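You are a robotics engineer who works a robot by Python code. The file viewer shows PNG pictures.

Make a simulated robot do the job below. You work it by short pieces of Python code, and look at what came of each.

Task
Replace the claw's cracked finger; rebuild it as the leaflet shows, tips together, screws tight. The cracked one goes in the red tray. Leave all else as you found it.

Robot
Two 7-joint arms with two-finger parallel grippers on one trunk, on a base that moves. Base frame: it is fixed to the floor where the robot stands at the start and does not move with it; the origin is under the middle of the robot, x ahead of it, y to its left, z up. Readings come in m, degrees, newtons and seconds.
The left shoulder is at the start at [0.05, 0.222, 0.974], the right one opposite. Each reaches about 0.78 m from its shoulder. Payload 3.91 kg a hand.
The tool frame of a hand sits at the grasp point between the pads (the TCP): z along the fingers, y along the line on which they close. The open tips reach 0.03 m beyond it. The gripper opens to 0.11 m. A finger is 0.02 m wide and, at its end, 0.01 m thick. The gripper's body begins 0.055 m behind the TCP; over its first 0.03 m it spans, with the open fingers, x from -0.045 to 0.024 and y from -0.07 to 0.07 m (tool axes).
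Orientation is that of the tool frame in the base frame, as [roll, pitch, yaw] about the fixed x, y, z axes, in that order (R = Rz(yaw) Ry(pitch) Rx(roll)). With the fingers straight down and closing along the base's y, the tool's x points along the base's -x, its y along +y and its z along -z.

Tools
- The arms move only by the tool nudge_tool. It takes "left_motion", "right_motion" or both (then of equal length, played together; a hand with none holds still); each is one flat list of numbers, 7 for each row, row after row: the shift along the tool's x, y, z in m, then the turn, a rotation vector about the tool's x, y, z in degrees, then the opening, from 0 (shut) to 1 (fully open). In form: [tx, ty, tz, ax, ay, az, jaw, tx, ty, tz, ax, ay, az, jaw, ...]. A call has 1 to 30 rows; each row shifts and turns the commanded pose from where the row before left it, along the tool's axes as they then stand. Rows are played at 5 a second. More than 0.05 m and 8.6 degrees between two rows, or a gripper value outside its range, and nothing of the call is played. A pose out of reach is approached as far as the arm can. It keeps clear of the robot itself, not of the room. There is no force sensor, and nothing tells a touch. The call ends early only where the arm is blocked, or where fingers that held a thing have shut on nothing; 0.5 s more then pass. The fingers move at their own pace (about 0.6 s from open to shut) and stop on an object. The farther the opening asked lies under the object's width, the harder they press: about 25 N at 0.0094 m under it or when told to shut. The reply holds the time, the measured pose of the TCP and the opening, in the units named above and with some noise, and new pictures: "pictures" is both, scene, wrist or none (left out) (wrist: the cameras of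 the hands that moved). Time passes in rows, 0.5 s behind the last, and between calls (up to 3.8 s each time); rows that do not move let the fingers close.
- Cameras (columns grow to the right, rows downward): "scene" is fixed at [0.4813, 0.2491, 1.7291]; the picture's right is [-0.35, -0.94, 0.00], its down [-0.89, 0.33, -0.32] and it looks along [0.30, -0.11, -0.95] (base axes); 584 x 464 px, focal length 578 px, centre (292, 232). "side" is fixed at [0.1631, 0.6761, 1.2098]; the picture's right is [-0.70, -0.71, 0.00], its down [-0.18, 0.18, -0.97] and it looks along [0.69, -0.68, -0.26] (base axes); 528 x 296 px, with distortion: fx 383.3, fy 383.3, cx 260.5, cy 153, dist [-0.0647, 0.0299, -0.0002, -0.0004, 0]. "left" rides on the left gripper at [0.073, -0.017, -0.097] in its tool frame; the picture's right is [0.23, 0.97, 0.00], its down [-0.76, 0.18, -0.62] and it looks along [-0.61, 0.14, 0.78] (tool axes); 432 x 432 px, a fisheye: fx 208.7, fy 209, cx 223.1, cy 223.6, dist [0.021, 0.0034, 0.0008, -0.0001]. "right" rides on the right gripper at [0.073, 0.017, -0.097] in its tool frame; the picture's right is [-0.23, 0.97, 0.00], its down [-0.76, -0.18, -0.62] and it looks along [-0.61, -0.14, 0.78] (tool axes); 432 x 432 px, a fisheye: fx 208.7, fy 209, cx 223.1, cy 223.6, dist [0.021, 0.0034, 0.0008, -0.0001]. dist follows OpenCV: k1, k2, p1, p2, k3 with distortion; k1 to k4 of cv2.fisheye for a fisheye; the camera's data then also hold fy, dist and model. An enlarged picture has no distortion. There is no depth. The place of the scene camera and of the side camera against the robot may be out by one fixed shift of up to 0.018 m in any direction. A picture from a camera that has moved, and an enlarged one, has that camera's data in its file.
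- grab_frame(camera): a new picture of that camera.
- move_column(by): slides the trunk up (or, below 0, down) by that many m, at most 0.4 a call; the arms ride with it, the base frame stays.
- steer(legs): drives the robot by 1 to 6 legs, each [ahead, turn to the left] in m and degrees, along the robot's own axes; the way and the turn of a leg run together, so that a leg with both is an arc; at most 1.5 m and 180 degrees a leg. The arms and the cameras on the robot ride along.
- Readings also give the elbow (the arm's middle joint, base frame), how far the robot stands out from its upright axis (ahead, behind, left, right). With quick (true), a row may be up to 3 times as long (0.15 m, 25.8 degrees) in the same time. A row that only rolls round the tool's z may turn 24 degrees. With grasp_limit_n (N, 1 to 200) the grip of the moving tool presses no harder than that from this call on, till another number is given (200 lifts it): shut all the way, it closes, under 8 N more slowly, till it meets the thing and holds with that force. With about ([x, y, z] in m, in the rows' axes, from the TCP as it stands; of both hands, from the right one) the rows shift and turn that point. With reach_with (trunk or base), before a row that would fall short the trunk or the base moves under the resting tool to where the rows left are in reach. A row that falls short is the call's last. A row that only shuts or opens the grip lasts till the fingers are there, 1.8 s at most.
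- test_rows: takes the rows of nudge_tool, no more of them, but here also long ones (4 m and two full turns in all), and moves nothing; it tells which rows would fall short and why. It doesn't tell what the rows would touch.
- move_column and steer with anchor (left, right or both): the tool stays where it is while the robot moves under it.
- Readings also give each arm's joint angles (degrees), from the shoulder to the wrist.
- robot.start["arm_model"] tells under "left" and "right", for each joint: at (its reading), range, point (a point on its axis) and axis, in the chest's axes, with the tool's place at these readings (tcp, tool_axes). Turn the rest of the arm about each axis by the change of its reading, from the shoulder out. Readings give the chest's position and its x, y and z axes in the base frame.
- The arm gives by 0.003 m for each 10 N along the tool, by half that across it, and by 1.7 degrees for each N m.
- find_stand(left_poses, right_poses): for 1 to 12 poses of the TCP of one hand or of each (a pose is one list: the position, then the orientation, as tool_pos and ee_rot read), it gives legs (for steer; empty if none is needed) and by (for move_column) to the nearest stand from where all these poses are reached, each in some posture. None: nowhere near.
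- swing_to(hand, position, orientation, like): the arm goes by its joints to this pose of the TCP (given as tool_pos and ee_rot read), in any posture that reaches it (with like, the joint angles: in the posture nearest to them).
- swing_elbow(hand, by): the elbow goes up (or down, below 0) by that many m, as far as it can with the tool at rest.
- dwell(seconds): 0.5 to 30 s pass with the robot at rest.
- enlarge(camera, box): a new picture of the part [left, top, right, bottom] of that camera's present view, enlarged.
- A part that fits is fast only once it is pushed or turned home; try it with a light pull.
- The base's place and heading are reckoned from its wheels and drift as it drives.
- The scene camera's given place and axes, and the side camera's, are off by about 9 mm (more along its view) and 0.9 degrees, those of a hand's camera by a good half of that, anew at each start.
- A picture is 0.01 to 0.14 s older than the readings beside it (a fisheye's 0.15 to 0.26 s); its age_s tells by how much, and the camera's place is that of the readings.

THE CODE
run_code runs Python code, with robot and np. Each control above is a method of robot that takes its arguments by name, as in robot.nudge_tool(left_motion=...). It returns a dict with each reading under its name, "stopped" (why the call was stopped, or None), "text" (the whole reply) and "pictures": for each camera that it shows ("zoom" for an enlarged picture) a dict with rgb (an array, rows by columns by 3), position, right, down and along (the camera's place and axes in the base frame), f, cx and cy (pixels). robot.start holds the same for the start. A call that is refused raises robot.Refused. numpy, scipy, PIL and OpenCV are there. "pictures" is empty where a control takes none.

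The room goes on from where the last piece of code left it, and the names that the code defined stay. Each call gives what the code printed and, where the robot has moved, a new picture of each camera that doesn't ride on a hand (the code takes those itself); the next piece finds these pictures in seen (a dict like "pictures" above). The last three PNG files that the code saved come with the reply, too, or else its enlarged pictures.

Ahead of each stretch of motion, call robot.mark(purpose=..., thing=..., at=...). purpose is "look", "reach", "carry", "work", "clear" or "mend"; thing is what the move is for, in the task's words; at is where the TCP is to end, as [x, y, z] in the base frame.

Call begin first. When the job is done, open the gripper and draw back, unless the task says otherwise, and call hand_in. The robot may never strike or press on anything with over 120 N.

Request:
begin()

```text
The code runs in /workdir/runs/start0.
time_s: 0.0
left_tool_pos: [0.3786, 0.271, 1.0278]
left_ee_rot: [180.0, 0.0, -179.9]
left_gripper_width: 0.1099
left_joint angles: [127.5, 55.1, -91.2, 98.6, -62.5, 115.2, -130.4]
left_elbow: [0.195, 0.4578, 1.0868]
right_tool_pos: [0.4913, -0.0448, 1.063]
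right_ee_rot: [180.0, 0.0, -180.0]
right_gripper_width: 0.1099
right_joint angles: [120.1, 4.5, -84.7, 47.6, -71.4, 115.2, -131.3]
right_elbow: [0.3085, -0.225, 1.124]
trunk travel left (down, up): [-0.216, 0.267]
robot x, y, heading: [-0.001, 0.0017, 0.1]
stands out: [0.54, 0.293, 0.518, 0.293]
chest position: [0.0002, 0.0004, 0.9746]
chest axes: [[1.0, 0.0, 0.0], [0.0, 1.0, 0.0], [0.0, 0.0, 1.0]]
at 0 s; pictures: scene, side
```

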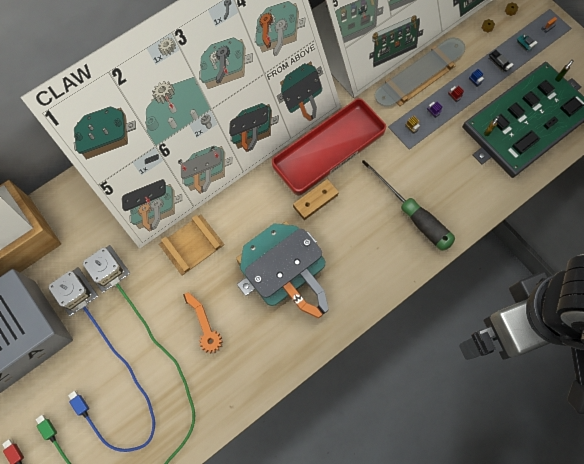

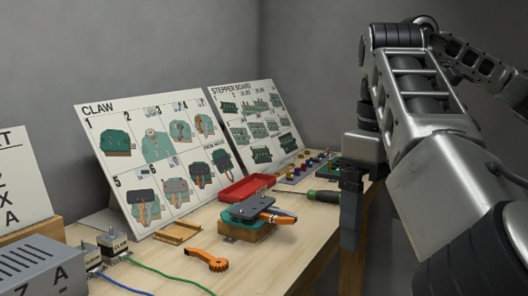

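```python
from PIL import Image
import json
print({k:(v if k not in('pictures','arm_model','text') else None) for k,v in robot.start.items()})
print(robot.start['arm_model'])
def zoom(cam,box,name=None):
    r=robot.enlarge(camera=cam,box=box)
    p=r['pictures']['zoom']
    if name: Image.fromarray(p['rgb']).save(name)
    return p
z1=zoom('scene',[20,0,200,180],'z1.png')
z2=zoom('scene',[160,0,340,180],'z2.png')
z3=zoom('scene',[80,90,260,250],'z3.png')
print({k:v for k,v in z1.items() if k!='rgb'},z1['rgb'].shape)
```

```text
{'stopped': None, 'text': None, 'time_s': 0.0, 'left_tool_pos': [0.3786, 0.271, 1.0278], 'left_ee_rot': [180.0, 0.0, -179.9], 'left_gripper_width': 0.1099, 'left_joint angles': [127.5, 55.1, -91.2, 98.6, -62.5, 115.2, -130.4], 'left_elbow': [0.195, 0.4578, 1.0868], 'right_tool_pos': [0.4913, -0.0448, 1.063], 'right_ee_rot': [180.0, 0.0, -180.0], 'right_gripper_width': 0.1099, 'right_joint angles': [120.1, 4.5, -84.7, 47.6, -71.4, 115.2, -131.3], 'right_elbow': [0.3085, -0.225, 1.124], 'trunk travel left (down, up)': [-0.216, 0.267], 'robot x, y, heading': [-0.001, 0.0017, 0.1], 'stands out': [0.54, 0.293, 0.518, 0.293], 'chest position': [0.0002, 0.0004, 0.9746], 'chest axes': [[1.0, 0.0, 0.0], [0.0, 1.0, 0.0], [0.0, 0.0, 1.0]], 'pictures': None, 'arm_model': None}
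{'left': {'at': [127.52, 55.08, -91.18, 98.64, -62.55, 115.16, -130.38], 'range': [[-66.0, 170.0], [-23.0, 147.0], [-147.0, 147.0], [2.0, 144.0], [-164.0, 164.0], [-115.0, 115.0], [-172.0, 172.0]], 'point': [[0.05, 0.1578, 0.0], [0.05, 0.2222, 0.0], [0.0905, 0.2954, 0.0311], [0.1984, 0.4548, 0.1134], [0.2634, 0.4058, 0.1609], [0.3784, 0.2709, 0.2442], [0.3784, 0.2709, 0.1892]], 'axis': [[0.0, -1.0, 0.0], [-0.6091, 0.0, 0.7931], [-0.454, -0.82, -0.3486], [0.5955, 0.0118, -0.8033], [-0.5871, 0.6889, -0.4251], [0.7611, 0.6486, -0.0001], [0.0001, 0.0, 1.0]], 'slides': [False, False, False, False, False, False, False], 'tcp': [0.3784, 0.2709, 0.0542], 'tool_axes': [[-1.0, -0.0009, 0.0001], [-0.0009, 1.0, 0.0], [-0.0001, 0.0, -1.0]]}, 'right': {'at': [120.06, 4.51, -84.67, 47.59, -71.44, 115.16, -131.32], 'range': [[-66.0, 170.0], [-23.0, 147.0], [-147.0, 147.0], [2.0, 144.0], [-164.0, 164.0], [-115.0, 115.0], [-172.0, 172.0]], 'point': [[0.05, -0.1578, 0.0], [0.05, -0.2222, 0.0], [0.127, -0.2293, 0.0446], [0.3072, -0.2258, 0.151], [0.3747, -0.1777, 0.196], [0.4917, -0.0446, 0.2792], [0.4917, -0.0446, 0.2242]], 'axis': [[0.0, -1.0, 0.0], [0.501, 0.0, -0.8655], [0.8628, -0.0787, 0.4994], [-0.5051, -0.0927, 0.858], [0.5976, 0.6798, 0.4252], [-0.7511, 0.6602, 0.0], [0.0, 0.0001, -1.0]], 'slides': [False, False, False, False, False, False, False], 'tcp': [0.4917, -0.0446, 0.0892], 'tool_axes': [[-1.0, -0.0002, 0.0], [-0.0002, 1.0, 0.0001], [0.0, 0.0001, -1.0]]}}
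{'position': array([0.4813, 0.2491, 1.7291]), 'right': array([-0.3521, -0.936 ,  0.    ]), 'down': array([-0.8864,  0.3335, -0.321 ]), 'along': array([ 0.3004, -0.113 , -0.9471]), 'f': 1491.1, 'cx': 752.7, 'cy': 598.0, 'age_s': 0.076} (464, 584, 3)
at 0 s; pictures: z1.png, z2.png, z3.png
```

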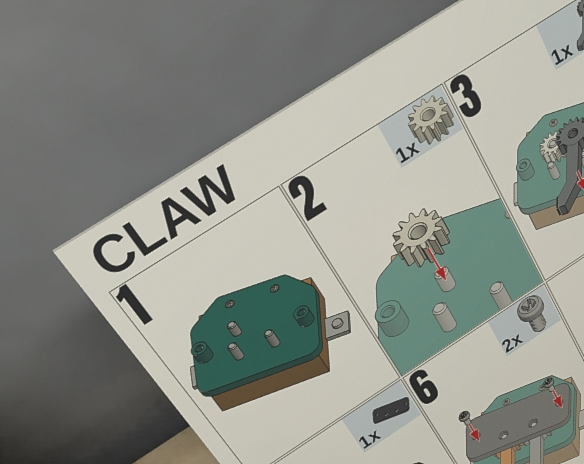

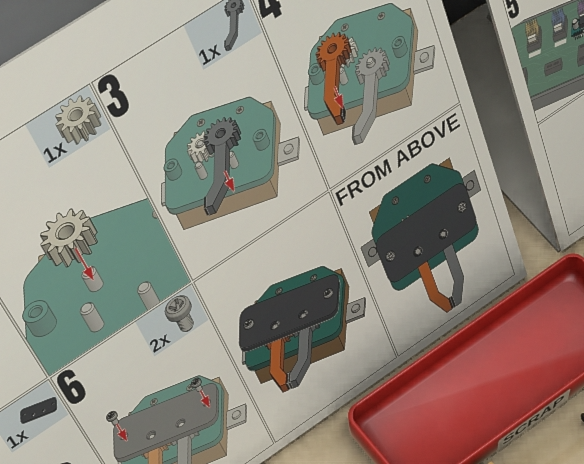

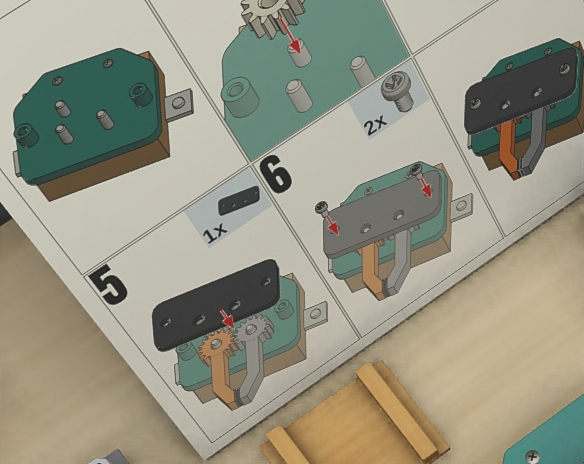

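```python
z1=zoom('scene',[230,215,340,325],'z1.png')
z2=zoom('scene',[150,205,260,365],'z2.png')
z3=zoom('scene',[280,140,470,260],'z3.png')
```

```text
at 0 s; pictures: z1.png, z2.png, z3.png
```

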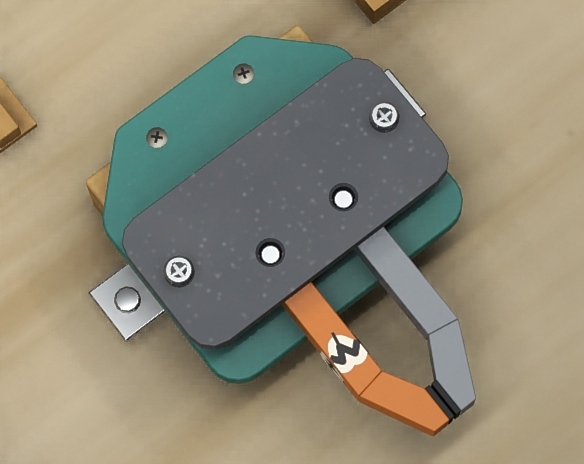

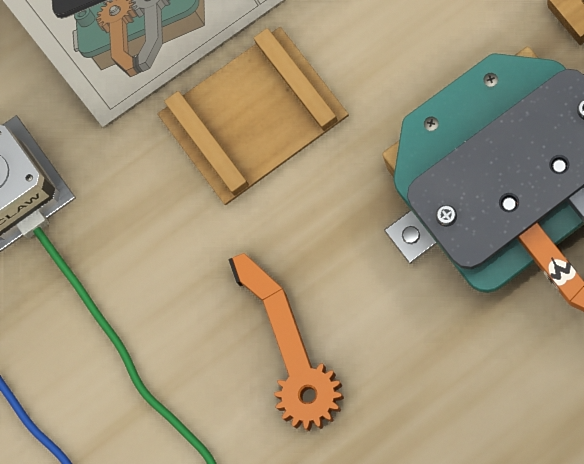

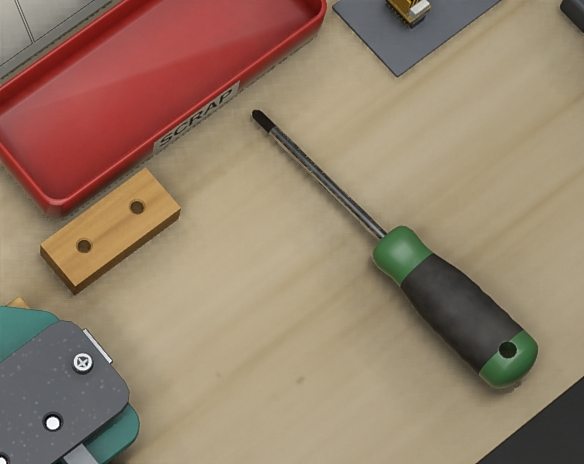

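```python
s1=zoom('side',[210,180,310,250],'s1.png')
s2=zoom('side',[140,210,240,280],'s2.png')
s3=zoom('side',[250,160,350,220],'s3.png')
```

```text
at 0 s; pictures: s1.png, s2.png, s3.png
```

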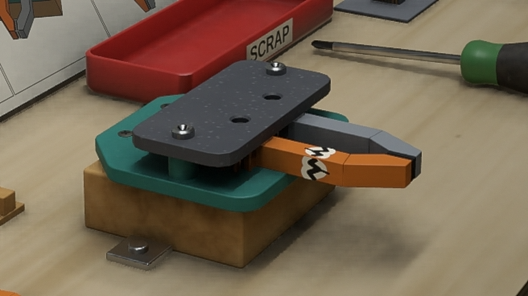

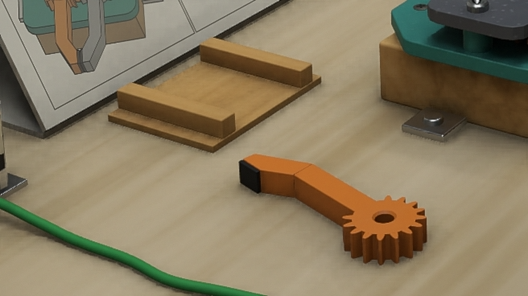

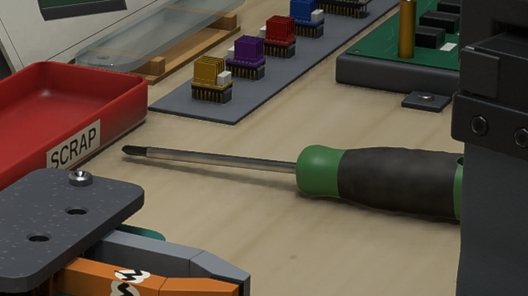

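```python
import os
print(os.getcwd(), os.listdir('.'))
L=robot.grab_frame(camera='left'); R=robot.grab_frame(camera='right')
print(L['text'])
pl=L['pictures']['left']; pr=R['pictures']['right']
print({k:v for k,v in pl.items() if k!='rgb'})
print({k:v for k,v in pr.items() if k!='rgb'})
Image.fromarray(pl['rgb']).resize((864,864),Image.LANCZOS).save('l.png')
Image.fromarray(pr['rgb']).resize((864,864),Image.LANCZOS).save('r.png')
print({k:v for k,v in robot.start['pictures']['side'].items() if k!='rgb'})
print([m for m in dir(robot) if not m.startswith('_')])
```

```text
/workdir/runs/start0 ['s3.png', 'now.json', '.link', '.new', '.mark', '.shown', 's2.png', 'z3.png', 'z1.png', 's1.png', 'printed.txt', 'pics', 'z2.png']
taken
{'position': array([0.3049, 0.2546, 1.1245]), 'right': array([-2.264e-01,  9.740e-01, -6.000e-04]), 'down': array([0.7613, 0.1773, 0.6237]), 'along': array([ 0.6076,  0.1407, -0.7816]), 'f': 208.7, 'cx': 223.1, 'cy': 223.6, 'fy': 209.0, 'dist': array([ 0.021 ,  0.0034,  0.0008, -0.0001]), 'model': 'fisheye', 'age_s': 0.249}
{'position': array([ 0.4183, -0.0297,  1.1601]), 'right': array([ 2.268e-01,  9.740e-01, -5.000e-04]), 'down': array([ 0.7613, -0.1769,  0.6238]), 'along': array([ 0.6074, -0.1419, -0.7816]), 'f': 208.7, 'cx': 223.1, 'cy': 223.6, 'fy': 209.0, 'dist': array([ 0.021 ,  0.0034,  0.0008, -0.0001]), 'model': 'fisheye', 'age_s': 0.189}
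{'position': array([0.1631, 0.6761, 1.2098]), 'right': array([-0.6998, -0.7144,  0.    ]), 'down': array([-0.1848,  0.181 , -0.966 ]), 'along': array([ 0.6901, -0.6759, -0.2587]), 'f': 383.3, 'cx': 260.5, 'cy': 153.0, 'fy': 383.3, 'dist': array([-0.0647,  0.0299, -0.0002, -0.0004,  0.    ]), 'model': 'radial', 'age_s': 0.096}
['Refused', 'start']
at 0 s; pictures: l.png, r.png
```

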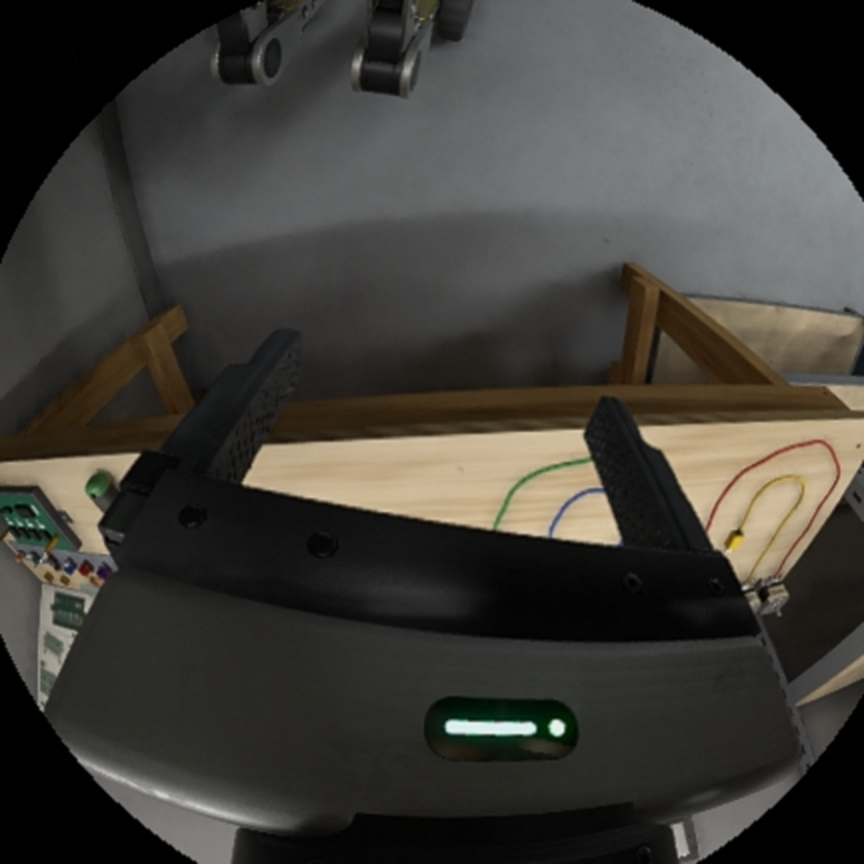

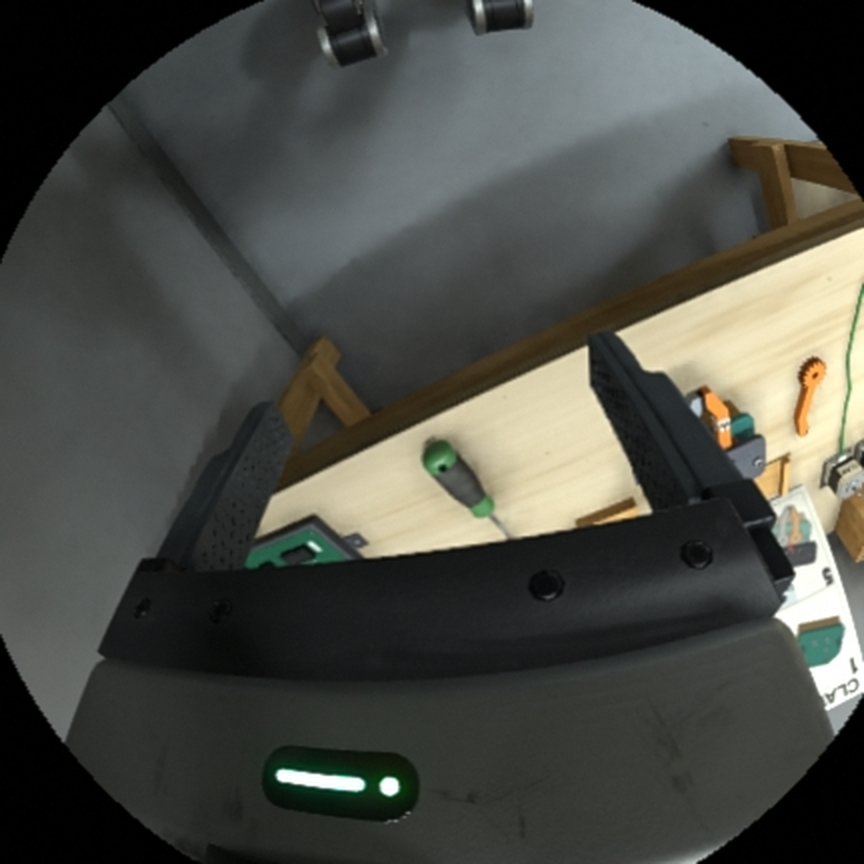

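```python
import cv2
from scipy.spatial.transform import Rotation as Rot
np.set_printoptions(precision=4,suppress=True,linewidth=150)
def ray(p,u,v):
    m=p.get('model')
    fx=p['f']; fy=p.get('fy',fx)
    if m=='fisheye':
        K=np.array([[fx,0,p['cx']],[0,fy,p['cy']],[0,0,1.]])
        xd=(u-p['cx'])/fx; yd=(v-p['cy'])/fy; td=np.hypot(xd,yd); k=p['dist']; t=td
        for _ in range(20): t=td/(1+k[0]*t**2+k[1]*t**4+k[2]*t**6+k[3]*t**8)
        c=np.array([np.sin(t)*xd/max(td,1e-9),np.sin(t)*yd/max(td,1e-9),np.cos(t)])
    elif m=='radial':
        K=np.array([[fx,0,p['cx']],[0,fy,p['cy']],[0,0,1.]])
        x,y=cv2.undistortPoints(np.array([[[u,v]]],float),K,np.array(p['dist']))[0,0]; c=np.array([x,y,1])
    else: c=np.array([(u-p['cx'])/fx,(v-p['cy'])/fy,1])
    d=c[0]*np.array(p['right'])+c[1]*np.array(p['down'])+c[2]*np.array(p['along'])
    return np.array(p['position'],float),d/np.linalg.norm(d)
def proj(p,X):
    X=np.array(X,float)-p['position']; c=np.array([X@p['right'],X@p['down'],X@p['along']])
    fx=p['f']; fy=p.get('fy',fx); m=p.get('model')
    if m=='fisheye':
        r=np.hypot(c[0],c[1]); t=np.arctan2(r,c[2]); k=p['dist']; td=t*(1+k[0]*t**2+k[1]*t**4+k[2]*t**6+k[3]*t**8)
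        return np.array([p['cx']+fx*td*c[0]/r,p['cy']+fy*td*c[1]/r])
    x,y=c[0]/c[2],c[1]/c[2]
    if m=='radial':
        k1,k2,p1,p2,k3=p['dist']; r2=x*x+y*y; f=1+k1*r2+k2*r2*r2+k3*r2**3
        x,y=x*f+2*p1*x*y+p2*(r2+2*x*x), y*f+p1*(r2+2*y*y)+2*p2*x*y
    return np.array([p['cx']+fx*x,p['cy']+fy*y])
def tri(obs):
    A=np.zeros((3,3));b=np.zeros(3);rs=[ray(p,*uv) for p,uv in obs]
    for o,d in rs:
        M=np.eye(3)-np.outer(d,d);A+=M;b+=M@o
    X=np.linalg.solve(A,b)
    return X,[round(float(np.linalg.norm(np.cross(X-o,d))*1000),2) for o,d in rs]
def onz(p,uv,z):
    o,d=ray(p,*uv); return o+d*(z-o[2])/d[2]
for n,a,b in [('A',(z1,(178,270)),(s1,(183,128))),('B',(z1,(385,116)),(s1,(276,66))),('h1',(z1,(270,252)),(s1,(240,119))),('h2',(z1,(343,197)),(s1,(271,96.5))),('bolt',(z1,(127,299)),(s1,(138,245))),('spare',(z2,(308,394)),(s2,(385,217))),('tip',(z3,(254,112)),(s3,(123,150))),('rackc',(z2,(227,203)),(s2,(214,148))),('rackc2',(z2,(159,112)),(s2,(108,116))),('rackc3',(z2,(349,115)),(s2,(321,75))),('mat',(z3,(398,75)),(s3,(235,123)))]:
    print(n,*tri([a,b]))
print({k:v for k,v in s1.items() if k!='rgb'})
print({k:v for k,v in z1.items() if k!='rgb'})
```

```text
A [0.6886 0.2205 0.9082] [3.75, 3.75]
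B [0.7155 0.1333 0.9075] [3.95, 3.95]
h1 [0.6843 0.1882 0.9043] [3.84, 3.84]
h2 [0.6941 0.1575 0.904 ] [3.65, 3.65]
bolt [0.6995 0.24   0.8514] [3.66, 3.66]
spare [0.6376 0.3174 0.8567] [3.26, 3.26]
tip [ 0.8326 -0.014   0.8492] [4.83, 4.83]
rackc [0.7525 0.3273 0.8477] [3.19, 3.19]
rackc2 [0.8149 0.3469 0.848 ] [3.29, 3.29]
rackc3 [0.7756 0.2496 0.8499] [3.36, 3.36]
mat [ 0.8264 -0.0987  0.845 ] [5.6, 5.6]
{'position': array([0.1631, 0.6761, 1.2098]), 'right': array([-0.6998, -0.7144,  0.    ]), 'down': array([-0.1848,  0.181 , -0.966 ]), 'along': array([ 0.6901, -0.6759, -0.2587]), 'f': 1611.6, 'cx': 265.9, 'cy': -113.8, 'age_s': 0.096}
{'position': array([0.4813, 0.2491, 1.7291]), 'right': array([-0.3521, -0.936 ,  0.    ]), 'down': array([-0.8864,  0.3335, -0.321 ]), 'along': array([ 0.3004, -0.113 , -0.9471]), 'f': 2440.0, 'cx': 321.5, 'cy': 71.7, 'age_s': 0.076}
at 0 s; pictures: none, as the robot has not moved
```

```python
from PIL import ImageDraw
sc=robot.start['pictures']['scene']; sd=robot.start['pictures']['side']
def projv(p,X):
    X=np.asarray(X,float)-p['position']; c=np.stack([X@p['right'],X@p['down'],X@p['along']],-1)
    fx=p['f']; fy=p.get('fy',fx); m=p.get('model')
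    if m=='fisheye':
        r=np.hypot(c[...,0],c[...,1])+1e-12; t=np.arctan2(r,c[...,2]); k=p['dist']; td=t*(1+k[0]*t**2+k[1]*t**4+k[2]*t**6+k[3]*t**8)
        return np.stack([p['cx']+fx*td*c[...,0]/r,p['cy']+fy*td*c[...,1]/r],-1)
    x,y=c[...,0]/c[...,2],c[...,1]/c[...,2]
    if m=='radial':
        k1,k2,p1,p2,k3=p['dist']; r2=x*x+y*y; f=1+k1*r2+k2*r2*r2+k3*r2**3
        x,y=x*f+2*p1*x*y+p2*(r2+2*x*x), y*f+p1*(r2+2*y*y)+2*p2*x*y
    return np.stack([p['cx']+fx*x,p['cy']+fy*y],-1)
def ortho(p,x0,x1,y0,y1,z,res,grid=0.05):
    xs=np.arange(x1,x0,-res); ys=np.arange(y1,y0,-res)
    X=np.stack([*np.meshgrid(xs,ys,indexing='ij'),np.full((len(xs),len(ys)),z)],-1)
    uv=projv(p,X).astype(np.float32)
    im=Image.fromarray(cv2.remap(p['rgb'],uv[...,0],uv[...,1],cv2.INTER_CUBIC))
    if grid:
        d=ImageDraw.Draw(im,'RGBA')
        for x in np.arange(np.ceil(x0/grid)*grid,x1,grid):
            r=(x1-x)/res; d.line([0,r,im.width,r],fill=(0,255,255,70)); d.text((2,r),'%.3f'%x,fill=(0,0,255,255))
        for y in np.arange(np.ceil(y0/grid)*grid,y1,grid):
            c=(y1-y)/res; d.line([c,0,c,im.height],fill=(0,255,255,70)); d.text((c,2),'%.3f'%y,fill=(0,0,255,255))
    return im
ortho(sc,0.4,1.0,-0.35,0.6,0.848,0.001).save('o.png')
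for uv in [(205,462),(400,311),(575,175)]: print(onz(sc,uv,0.848))
z4=zoom('scene',[380,180,480,280],'z4.png')
s4=zoom('side',[290,160,390,230],'s4.png')
```

```text
[0.482  0.3806 0.848 ]
[0.5823 0.0337 0.848 ]
[ 0.6887 -0.3321  0.848 ]
at 0 s; pictures: o.png, z4.png, s4.png
```

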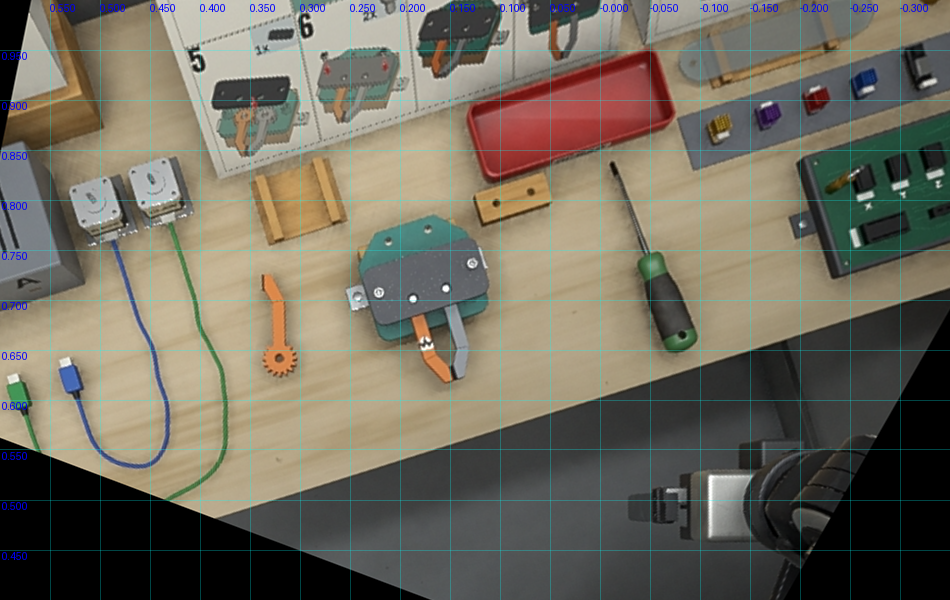

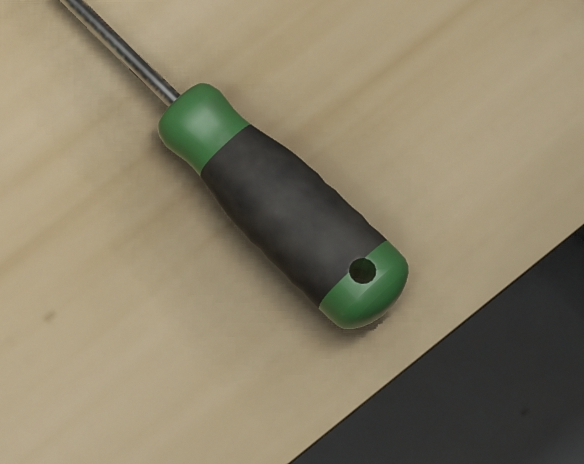

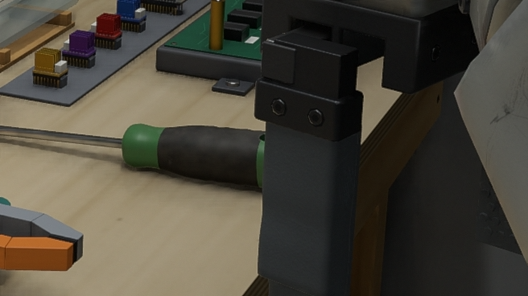

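```python
import time
AM=robot.start['arm_model']
def fk(h,q,full=False):
    m=AM[h]; Rr=np.eye(3); t=np.zeros(3); pts=[]
    for i in range(7):
        p=np.array(m['point'][i]); a=np.array(m['axis'][i]); a=a/np.linalg.norm(a)
        pts.append(Rr@p+t)
        Ri=Rot.from_rotvec(a*np.radians(q[i]-m['at'][i])).as_matrix()
        t=t+Rr@(p-Ri@p); Rr=Rr@Ri
    P=Rr@np.array(m['tcp'])+t; Q=Rr@np.array(m['tool_axes']).T
    return (P,Q,pts) if full else (P,Q)
for h in AM:
    P,Q,pts=fk(h,[0]*7,True); print(h,P,Q,np.array(pts),sep='\n')
a=zoom('left',[70,0,290,120],'z1.png')
a=zoom('right',[110,0,330,120],'z2.png')
for uv in [(157,315),(630,270)]: print(onz(pl,(uv[0]/2,uv[1]/2),0.03))
for uv in [(250,75),(385,90)]: print(onz(pl,(uv[0]/2,uv[1]/2),0.03))
for uv in [(325,345),(735,145)]: print(onz(pr,(uv[0]/2,uv[1]/2),0.03))
print(tri([(pl,(385/2,75/2)),(pr,(502/2,12/2))]),tri([(pl,(245/2,65/2)),(pr,(352/2,42/2))]))
```

```text
left
[ 0.0501  0.2222 -0.7756]
[[-1.      0.0002 -0.    ]
 [ 0.0002  1.      0.    ]
 [ 0.      0.     -1.    ]]
[[ 0.05    0.1578  0.    ]
 [ 0.05    0.2222  0.    ]
 [ 0.05    0.2222 -0.0893]
 [ 0.07    0.2222 -0.2976]
 [ 0.0501  0.2223 -0.3897]
 [ 0.05    0.2222 -0.5856]
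 [ 0.05    0.2222 -0.6406]]
right
[ 0.0502 -0.2224 -0.7755]
[[-1.     -0.0001  0.    ]
 [-0.0001  1.     -0.0002]
 [-0.     -0.0002 -1.    ]]
[[ 0.05   -0.1578  0.    ]
 [ 0.05   -0.2222  0.    ]
 [ 0.05   -0.2223 -0.0893]
 [ 0.0701 -0.2222 -0.2976]
 [ 0.0501 -0.2223 -0.3898]
 [ 0.0501 -0.2223 -0.5855]
 [ 0.0501 -0.2223 -0.6405]]
[ 0.8446 -0.5546  0.03  ]
[0.4348 0.8029 0.03  ]
[ 0.1386 -0.2741  0.03  ]
[0.1525 0.0721 0.03  ]
[ 0.8307 -0.5014  0.03  ]
[0.4373 0.7855 0.03  ]
(array([0.1709, 0.1232, 0.3815]), [5.18, 5.18]) (array([ 0.164, -0.127,  0.37 ]), [8.32, 8.32])
at 0 s; pictures: z1.png, z2.png
```

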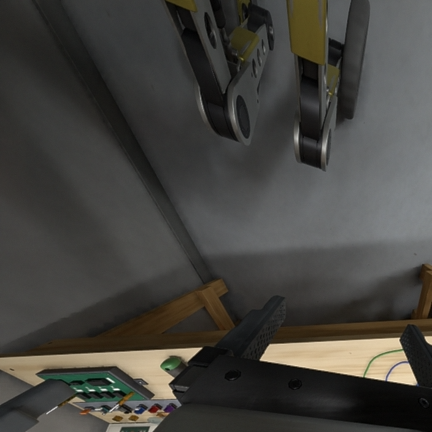

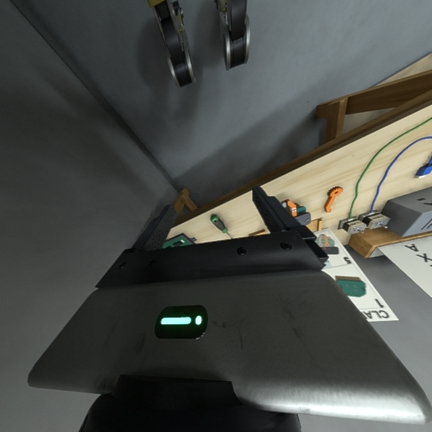

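```python
from scipy.optimize import least_squares
TH=np.radians(16.2)
U=np.array([np.cos(TH),np.sin(TH),0]);V=np.array([-np.sin(TH),np.cos(TH),0]);Z=np.array([0,0,1.])
def T(u,v,z): return u*U+v*V+z*Z
def uvz(X): return np.array([X@U,X@V,X[2]])
def Rz(d): return Rot.from_euler('z',d,degrees=True).as_matrix()
DOWN=np.diag([-1.,1,-1])
def down(yaw): return Rz(yaw)@DOWN   # yaw 0: camera towards -x
def ik_all(h,P,Q,chest,hd,n=24):
    # analytic-ish: list of (swivel,q,elbow) by numeric solve
    Rc=Rz(hd); p=Rc.T@(P-chest); q_=Rc.T@Q
    m=AM[h]; rg=np.array(m['range']); sg=1 if h=='left' else -1
    S=np.array([0.05,0.2222*sg,0]); W=p-0.19*q_[:,2]; d=np.linalg.norm(W-S)
    l1=0.2983;l2=0.2887
    if d>0.586: return d,[]
    a=(l1*l1-l2*l2+d*d)/(2*d); r=np.sqrt(l1*l1-a*a); n_=(W-S)/d
    e1=-Z+n_*n_[2]; e1/=np.linalg.norm(e1); e2=np.cross(n_,e1)*sg
    out=[]; q0=np.array([40,10,0,60,0,0,0.])
    for sw in range(-30,181,15):
        E=S+a*n_+r*(np.cos(np.radians(sw))*e1+np.sin(np.radians(sw))*e2)
        def f(x):
            P_,Q_,pts=fk(h,list(x)+[0,0,0],True); return np.r_[pts[3]-E,pts[5]-W]*100
        s=least_squares(f,q0[:4],bounds=(rg[:4,0],rg[:4,1]))
        if s.cost>0.02: continue
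        q0[:4]=np.clip(s.x,rg[:4,0]+1e-3,rg[:4,1]-1e-3)
        for w0 in ([-60,70,0],[100,-70,0],[60,70,0],[-100,-70,0]):
            def g(w): return Rot.from_matrix(fk(h,list(s.x)+list(w))[1].T@q_).as_rotvec()
            t=least_squares(g,w0); w=(t.x+180)%360-180
            if t.cost<1e-8 and abs(w[0])<164 and abs(w[1])<115:
                q=np.r_[s.x,w]
                if not any(np.abs(q-o[1]).max()<1 for o in out): out.append((sw,q,Rc@E+chest))
    return d,out
a=zoom('side',[300,0,528,296],'z1.png')
a=zoom('scene',[440,240,584,380],'z2.png')
hd=19.5
QH=np.array([Z,-Rz(hd)@[0,1,0],Rz(hd)@[1,0,0]]).T
print(np.linalg.det(QH))
chest=T(0.32,-0.05,1.2)
for n,h,P,Q in [('pre','right',T(.55,-.26,.865),QH),('pick','right',T(.62,-.255,.863),QH),('A','right',T(.723,.02,1.09),down(16)),('B','right',T(.723,-.07,1.09),down(16)),
  ('plate','left',T(.72,-.026,.93),down(16-90)),('rack','left',T(.849,.066,.89),down(16-90)),('fing','left',T(.67,-.01,.91),down(16)),('tray','left',T(.858,-.17,.89),down(16)),('block','left',T(.792,-.155,.89),down(16)),('spare','left',T(.73,.12,.88),down(180))]:
    d,o=ik_all(h,P,Q,chest,16.2); print(n,round(d,3))
    for sw,q,E in o:
        if sw%30==0: print('   ',sw,q.round(0),uvz(E).round(2))
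```

```text
1.0
pre 0.335
    180 [ -59.   -6.    4.  118.  -20.   33. -163.] [ 0.13 -0.24  1.03]
    180 [-59.  -6.   4. 118. 160. -33.  17.] [ 0.13 -0.24  1.03]
pick 0.342
    -30 [ -45.  -21.   13.  116.  -57.   32. -133.] [ 0.19 -0.17  0.99]
    -30 [-45. -21.  13. 116. 123. -32.  47.] [ 0.19 -0.17  0.99]
    0 [-47.   4.  -4. 116.   8.  20. 173.] [ 0.17 -0.29  0.98]
    30 [ -41.   29.  -22.  116. -117.  -36.  -52.] [ 0.21 -0.41  0.99]
    30 [-41.  29. -22. 116.  63.  36. 128.] [ 0.21 -0.41  0.99]
    60 [-21.  49. -51. 116. -95. -61. -61.] [ 0.31 -0.49  1.  ]
    60 [-21.  49. -51. 116.  85.  61. 119.] [ 0.31 -0.49  1.  ]
    90 [  19.   55. -100.  116.  -80.  -87.  -60.] [ 0.43 -0.51  1.02]
    90 [  19.   55. -100.  116.  100.   87.  120.] [ 0.43 -0.51  1.02]
    120 [  51.   42. -142.  116.  -63. -112.  -52.] [ 0.54 -0.46  1.04]
    120 [  51.   42. -142.  116.  117.  112.  128.] [ 0.54 -0.46  1.04]
A 0.465
    90 [ 97.   1. -84.  83. -83.  97. -97.] [ 0.67 -0.26  1.24]
    90 [ 97.   1. -84.  83.  97. -97.  83.] [ 0.67 -0.26  1.24]
    120 [ 117.   -0. -107.   83.  -61.   78. -104.] [ 0.64 -0.25  1.33]
    120 [ 117.   -0. -107.   83.  119.  -78.   76.] [ 0.64 -0.25  1.33]
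    150 [ 134.   -9. -128.   83.  -33.   63. -118.] [ 0.59 -0.21  1.39]
    150 [ 134.   -9. -128.   83.  147.  -63.   62.] [ 0.59 -0.21  1.39]
B 0.415
    90 [ 98.  19. -84.  98. -81.  97. -99.] [ 0.66 -0.35  1.24]
    90 [ 98.  19. -84.  98.  99. -97.  81.] [ 0.66 -0.35  1.24]
    120 [ 121.   15. -111.   98.  -61.   75. -107.] [ 0.62 -0.33  1.34]
    120 [ 121.   15. -111.   98.  119.  -75.   73.] [ 0.62 -0.33  1.34]
    150 [ 140.    3. -135.   98.  -35.   58. -123.] [ 0.57 -0.28  1.42]
    150 [ 140.    3. -135.   98.  145.  -58.   57.] [ 0.57 -0.28  1.42]
plate 0.41
    60 [  59.   16.  -68.   99. -119.  105.  163.] [0.62 0.24 1.06]
    60 [  59.   16.  -68.   99.   61. -105.  -17.] [0.62 0.24 1.06]
    90 [ 82.  19. -96.  99. -99.  83. 170.] [0.65 0.25 1.16]
    90 [ 82.  19. -96.  99.  81. -83. -10.] [0.65 0.25 1.16]
    120 [ 104.   12. -122.   99.  -79.   60.  170.] [0.66 0.22 1.26]
    120 [ 104.   12. -122.   99.  101.  -60.  -10.] [0.66 0.22 1.26]
    150 [ 121.   -3. -143.   99.  -52.   39.  157.] [0.63 0.14 1.34]
    150 [ 121.   -3. -143.   99.  128.  -39.  -22.] [0.63 0.14 1.34]
rack 0.505
    0 [  42.   -8.   -9.   69.   -0. -111.  -78.] [0.58 0.13 0.99]
    30 [  48.    7.  -34.   69. -149.  107.  120.] [0.6  0.2  1.01]
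    30 [  48.    7.  -34.   69.   30. -107.  -60.] [0.6  0.2  1.01]
    60 [  60.   18.  -62.   69. -122.   95.  132.] [0.63 0.25 1.07]
    60 [ 60.  18. -62.  69.  58. -95. -48.] [0.63 0.25 1.07]
    90 [ 78.  22. -93.  69. -98.  79. 138.] [0.65 0.26 1.14]
    90 [ 78.  22. -93.  69.  82. -79. -42.] [0.65 0.26 1.14]
    120 [  94.   16. -124.   69.  -73.   62.  137.] [0.66 0.24 1.21]
    120 [  94.   16. -124.   69.  107.  -62.  -43.] [0.66 0.24 1.21]
fing 0.365
    60 [  54.   21.  -71.  111. -121.  105. -101.] [0.6  0.26 1.04]
    60 [  54.   21.  -71.  111.   59. -105.   80.] [0.6  0.26 1.04]
    90 [  80.   24.  -99.  111. -103.   81.  -91.] [0.65 0.27 1.15]
    90 [ 80.  24. -99. 111.  77. -81.  89.] [0.65 0.27 1.15]
    120 [ 104.   15. -125.  111.  -88.   56.  -89.] [0.66 0.23 1.26]
    120 [ 104.   15. -125.  111.   92.  -56.   91.] [0.66 0.23 1.26]
    150 [ 121.   -3. -144.  111.  -65.   32.  -97.] [0.63 0.15 1.34]
    150 [ 121.   -3. -144.  111.  115.  -32.   83.] [0.63 0.15 1.34]
tray 0.608
block 0.547
    30 [  54.  -19.  -49.   50. -150.  100. -130.] [0.6  0.06 1.05]
    30 [  54.  -19.  -49.   50.   30. -100.   50.] [0.6  0.06 1.05]
    60 [  66.  -13.  -73.   50. -122.   91. -120.] [0.63 0.09 1.09]
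    60 [ 66. -13. -73.  50.  58. -91.  60.] [0.63 0.09 1.09]
    90 [  78.  -12.  -98.   50.  -96.   79. -116.] [0.65 0.09 1.14]
    90 [ 78. -12. -98.  50.  84. -79.  64.] [0.65 0.09 1.14]
    120 [  90.  -17. -122.   50.  -68.   66. -118.] [0.65 0.07 1.19]
    120 [  90.  -17. -122.   50.  112.  -66.   62.] [0.65 0.07 1.19]
spare 0.386
    60 [  43.   37.  -55.  106. -124.  100.   37.] [0.55 0.34 1.03]
    60 [  43.   37.  -55.  106.   56. -100. -143.] [0.55 0.34 1.03]
    90 [  73.   44.  -94.  106. -106.   79.   48.] [0.59 0.36 1.13]
    90 [  73.   44.  -94.  106.   74.  -79. -132.] [0.59 0.36 1.13]
    120 [ 101.   35. -131.  106.  -90.   55.   51.] [0.62 0.33 1.24]
    120 [ 101.   35. -131.  106.   90.  -55. -129.] [0.62 0.33 1.24]
at 0 s; pictures: z1.png, z2.png
```

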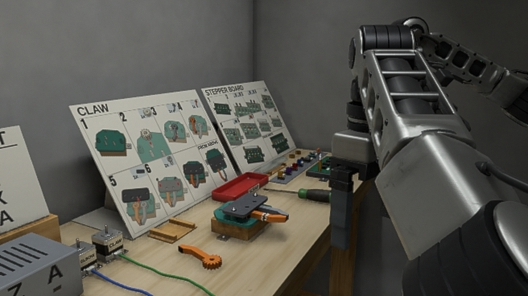

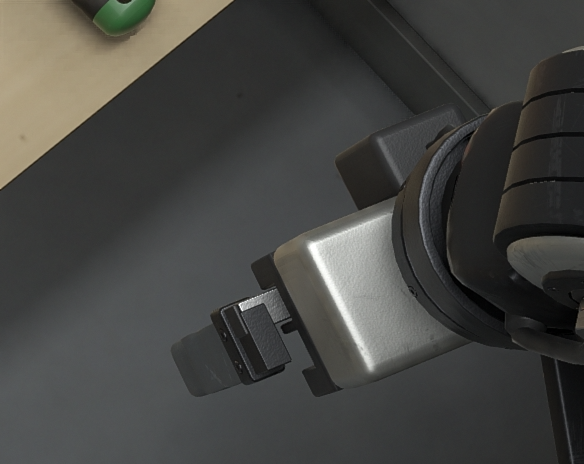

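```python
t0=time.time()
rs=[robot.grab_frame(camera='right') for i in range(8)]
print(time.time()-t0, rs[0].keys())
for r in rs: print(r['pictures']['right']['position'],r['pictures']['right']['along'],r.get('right_tool_pos'),r.get('time_s'))
t0=time.time()
r=robot.enlarge(camera='right',box=[340,170,420,250]); print(time.time()-t0,r.keys(),r['text'],{k:v for k,v in r['pictures']['zoom'].items() if k!='rgb'})
Image.fromarray(r['pictures']['zoom']['rgb']).save('z1.png')
r=robot.test_rows(right_motion=[0,0,0,0,0,20,1]); print(r)
```

```text
1.9527795314788818 dict_keys(['stopped', 'text', 'taken', 'pictures'])
[ 0.4183 -0.0297  1.1601] [ 0.6074 -0.1419 -0.7816] None None
[ 0.4183 -0.0297  1.1601] [ 0.6074 -0.1419 -0.7816] None None
[ 0.4183 -0.0297  1.1601] [ 0.6074 -0.1419 -0.7816] None None
[ 0.4183 -0.0297  1.1601] [ 0.6074 -0.1419 -0.7816] None None
[ 0.4183 -0.0297  1.1601] [ 0.6074 -0.1419 -0.7816] None None
[ 0.4183 -0.0297  1.1601] [ 0.6074 -0.1419 -0.7816] None None
[ 0.4183 -0.0297  1.1601] [ 0.6074 -0.1419 -0.7816] None None
[ 0.4183 -0.0297  1.1601] [ 0.6074 -0.1419 -0.7816] None None
0.319718599319458 dict_keys(['stopped', 'text', '2.78 times; it has an f, cx and cy of its own', 'pictures']) 2.78 times; it has an f, cx and cy of its own {'position': array([ 0.4183, -0.0297,  1.1601]), 'right': array([ 0.2268,  0.974 , -0.0005]), 'down': array([ 0.7613, -0.1769,  0.6238]), 'along': array([ 0.6074, -0.1419, -0.7816]), 'f': 580.7, 'cx': -361.8, 'cy': 271.9, 'age_s': 0.189}
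{'stopped': None, 'text': 'every row is in reach', 'every row is in reach': '', 'pictures': {}}
at 0 s; pictures: scene, side, z1.png
```

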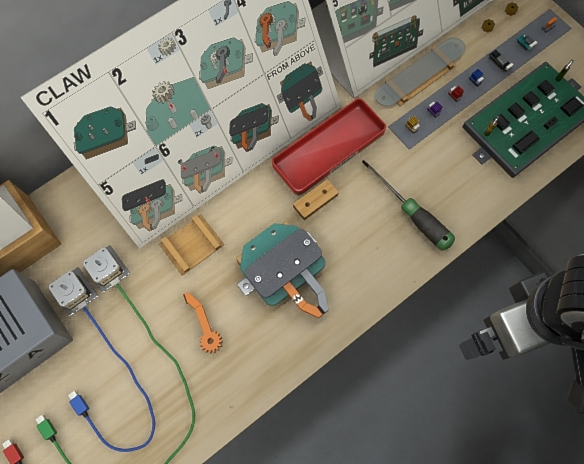

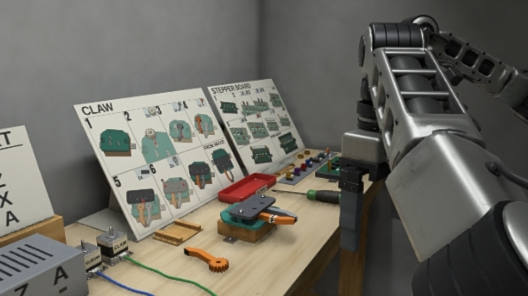

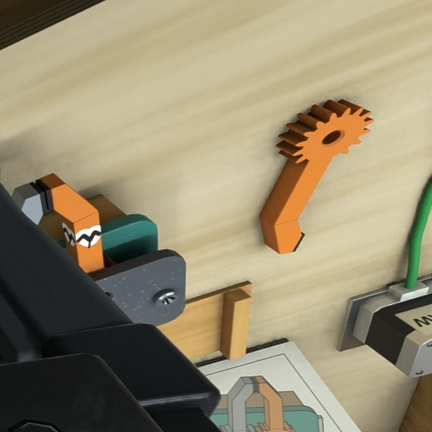

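```python
import pickle
SZ={'scene':(584,464),'side':(528,296),'left':(432,432),'right':(432,432)}
def grab(cam): return robot.grab_frame(camera=cam)['pictures'][cam]
def mosaic(cam,box,k=6.0):
    W,H=SZ[cam]; w=W/k; h=H/k
    nx=max(1,int(np.ceil((box[2]-box[0]-w)/(w*0.92)))+1); ny=max(1,int(np.ceil((box[3]-box[1]-h)/(h*0.92)))+1)
    ts=[]
    for x in np.linspace(box[0],box[2]-w,nx):
        for y in np.linspace(box[1],box[3]-h,ny):
            ts.append(zoom(cam,[float(x),float(y),float(x+w),float(y+h)]))
    f=np.median([t['f'] for t in ts])
    x0=min(-t['cx']/t['f'] for t in ts);x1=max((W-t['cx'])/t['f'] for t in ts);y0=min(-t['cy']/t['f'] for t in ts);y1=max((H-t['cy'])/t['f'] for t in ts)
    Wc,Hc=int((x1-x0)*f),int((y1-y0)*f); cx,cy=-x0*f,-y0*f
    acc=np.zeros((Hc,Wc,3),np.float32); wt=np.zeros((Hc,Wc),np.float32)
    wx=np.minimum(np.arange(W),np.arange(W)[::-1]);wy=np.minimum(np.arange(H),np.arange(H)[::-1]); w0=np.clip(np.minimum.outer(wy,wx)-1,0,20).astype(np.float32)
    for t in ts:
        s=f/t['f']; M=np.array([[s,0,cx-s*t['cx']],[0,s,cy-s*t['cy']]])
        ww=cv2.warpAffine(w0,M,(Wc,Hc)); acc+=cv2.warpAffine(t['rgb'].astype(np.float32),M,(Wc,Hc),flags=cv2.INTER_CUBIC)*ww[...,None]; wt+=ww
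    p={k_:v for k_,v in ts[0].items()}; p.update(rgb=np.clip(acc/np.maximum(wt,1e-6)[...,None],0,255).astype(np.uint8),f=f,cx=cx,cy=cy,cam=cam)
    return p
t0=time.time()
SC0=mosaic('scene',[40,80,584,380]); SD0=mosaic('side',[70,140,380,290])
pickle.dump((SC0,SD0),open('ref.pkl','wb'))
print(time.time()-t0,SC0['rgb'].shape,SD0['rgb'].shape,SC0['f'],SD0['f'])
def crop(p,c,w,h,s=1):
    x0=c[0]-w/2;y0=c[1]-h/2
    M=np.array([[s,0,-s*x0],[0,s,-s*y0]],float)
    q=dict(p); q.update(rgb=cv2.warpAffine(p['rgb'],M,(int(w*s),int(h*s)),flags=cv2.INTER_CUBIC),f=p['f']*s,cx=(p['cx']-x0)*s,cy=(p['cy']-y0)*s)
    if 'fy' in p: q['fy']=p['fy']*s
    return q
def save(p,name): Image.fromarray(p['rgb']).save(name)
c1=crop(SC0,proj(SC0,[0.685,0.18,0.9]),620,620,1.6); save(c1,'z1.png')
c2=crop(SD0,proj(SD0,[0.675,0.18,0.885]),600,340,2); save(c2,'z2.png')
```

```text
15.71235179901123 (1801, 3265, 3) (903, 1863, 3) 3471.8 2256.9
at 0 s; pictures: z1.png, z2.png
```

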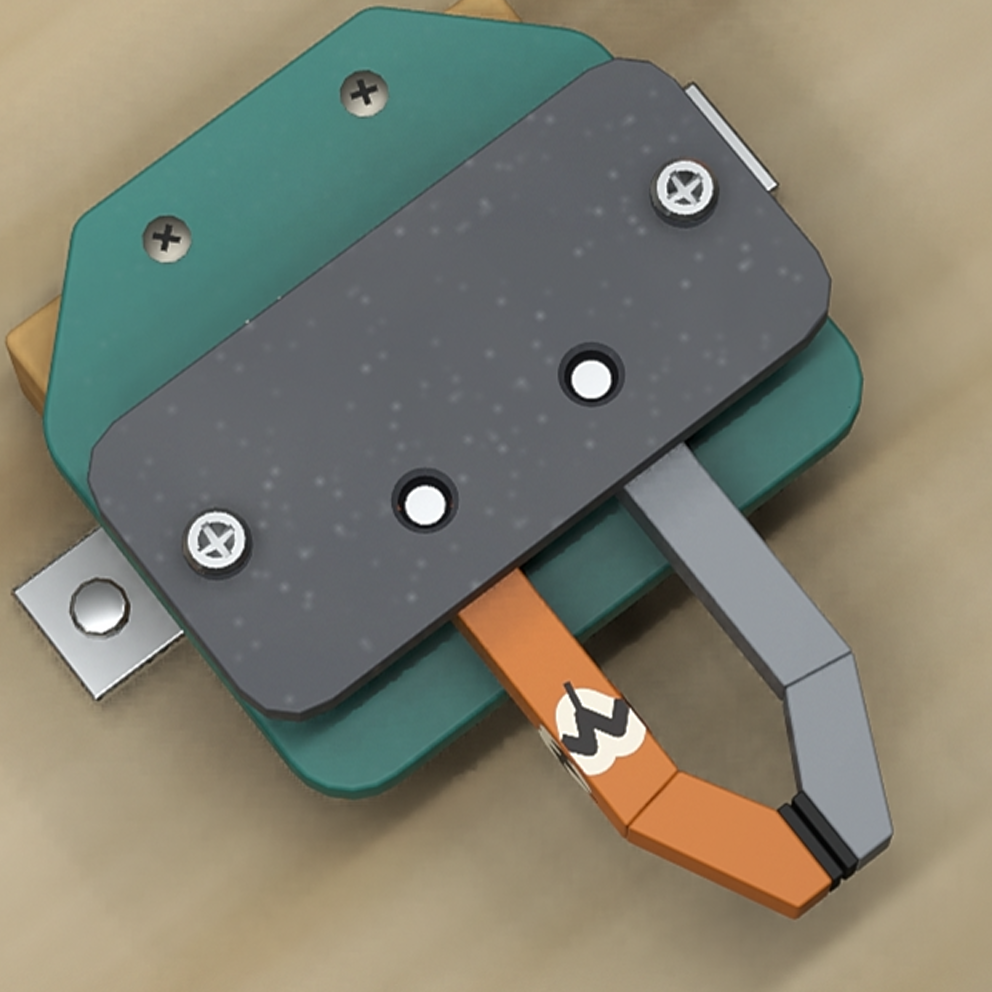

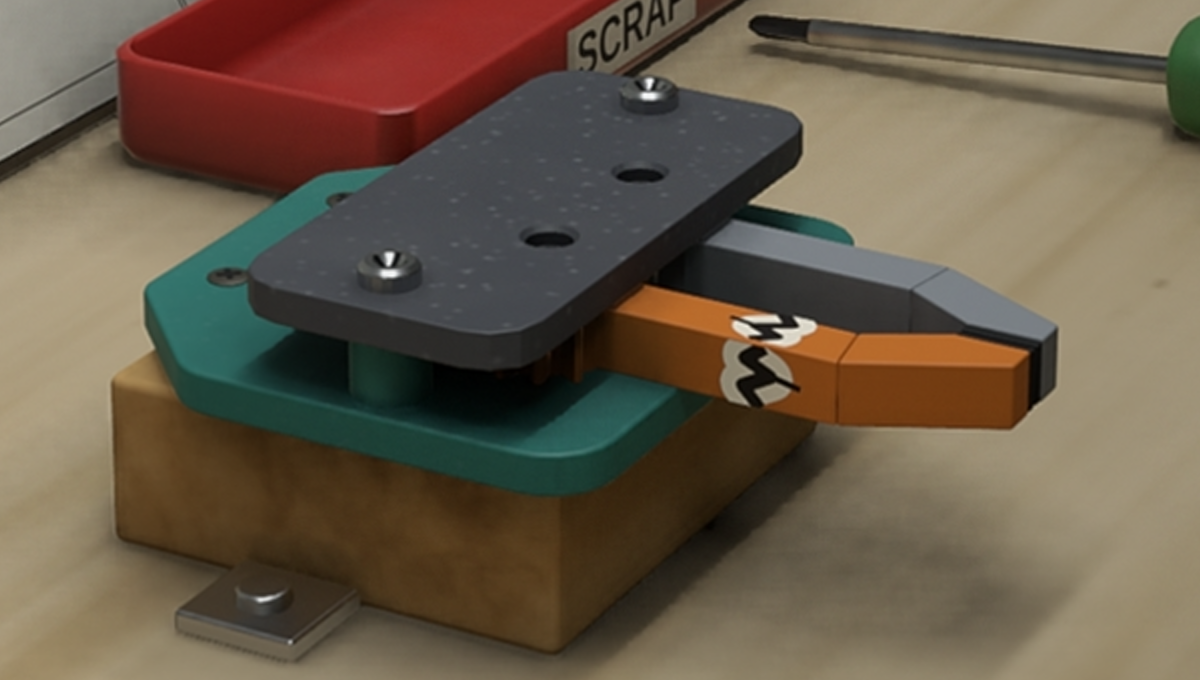

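```python
OBS=[]  # (cam, pose dict, name, uv, sigma_px, epoch)
def meta(p,cam=None):
    q={k:v for k,v in p.items() if k!='rgb'}
    if cam: q['cam']=cam
    return q
def add(p,d,sig=1.5,cam=None):
    m=meta(p,cam)
    for n,uv in d.items(): OBS.append((m,n,np.array(uv,float),sig))
add(c1,dict(A=(216,539),B=(685,187.5),h1=(424.5,500),h2=(591,374),cs1=(167,239),cs2=(364.5,93),br1=(13,593),br2=(97,697),bolt=(100,605),ob_o=(627,831),ob_i=(678,771),ot_o=(797,909),gb_i=(786,686),gb_o=(851,653),wb=(7,341)),1.5)
add(c2,dict(A=(389,259),B=(649,84),h1=(549,236),h2=(640,172),cs1=(229,276),br1=(176,617),br2=(293,641),bolt=(263,589),ob_o=(838,366),ob_i=(858,333),ot_o=(1015,368),gb_i=(912,289),gb_o=(949,268),wb=(112,381)),2)
c3=crop(SC0,proj(SC0,[0.77,0.33,0.85]),900,1150,1); save(c3,'z1.png')
c4=crop(SD0,proj(SD0,[0.745,0.33,0.87]),800,480,1.5); save(c4,'z2.png')
c5=crop(SC0,proj(SC0,[0.78,-0.07,0.85]),1400,1000,1); save(c5,'z3.png')
```

```text
at 0 s; pictures: z1.png, z2.png, z3.png
```

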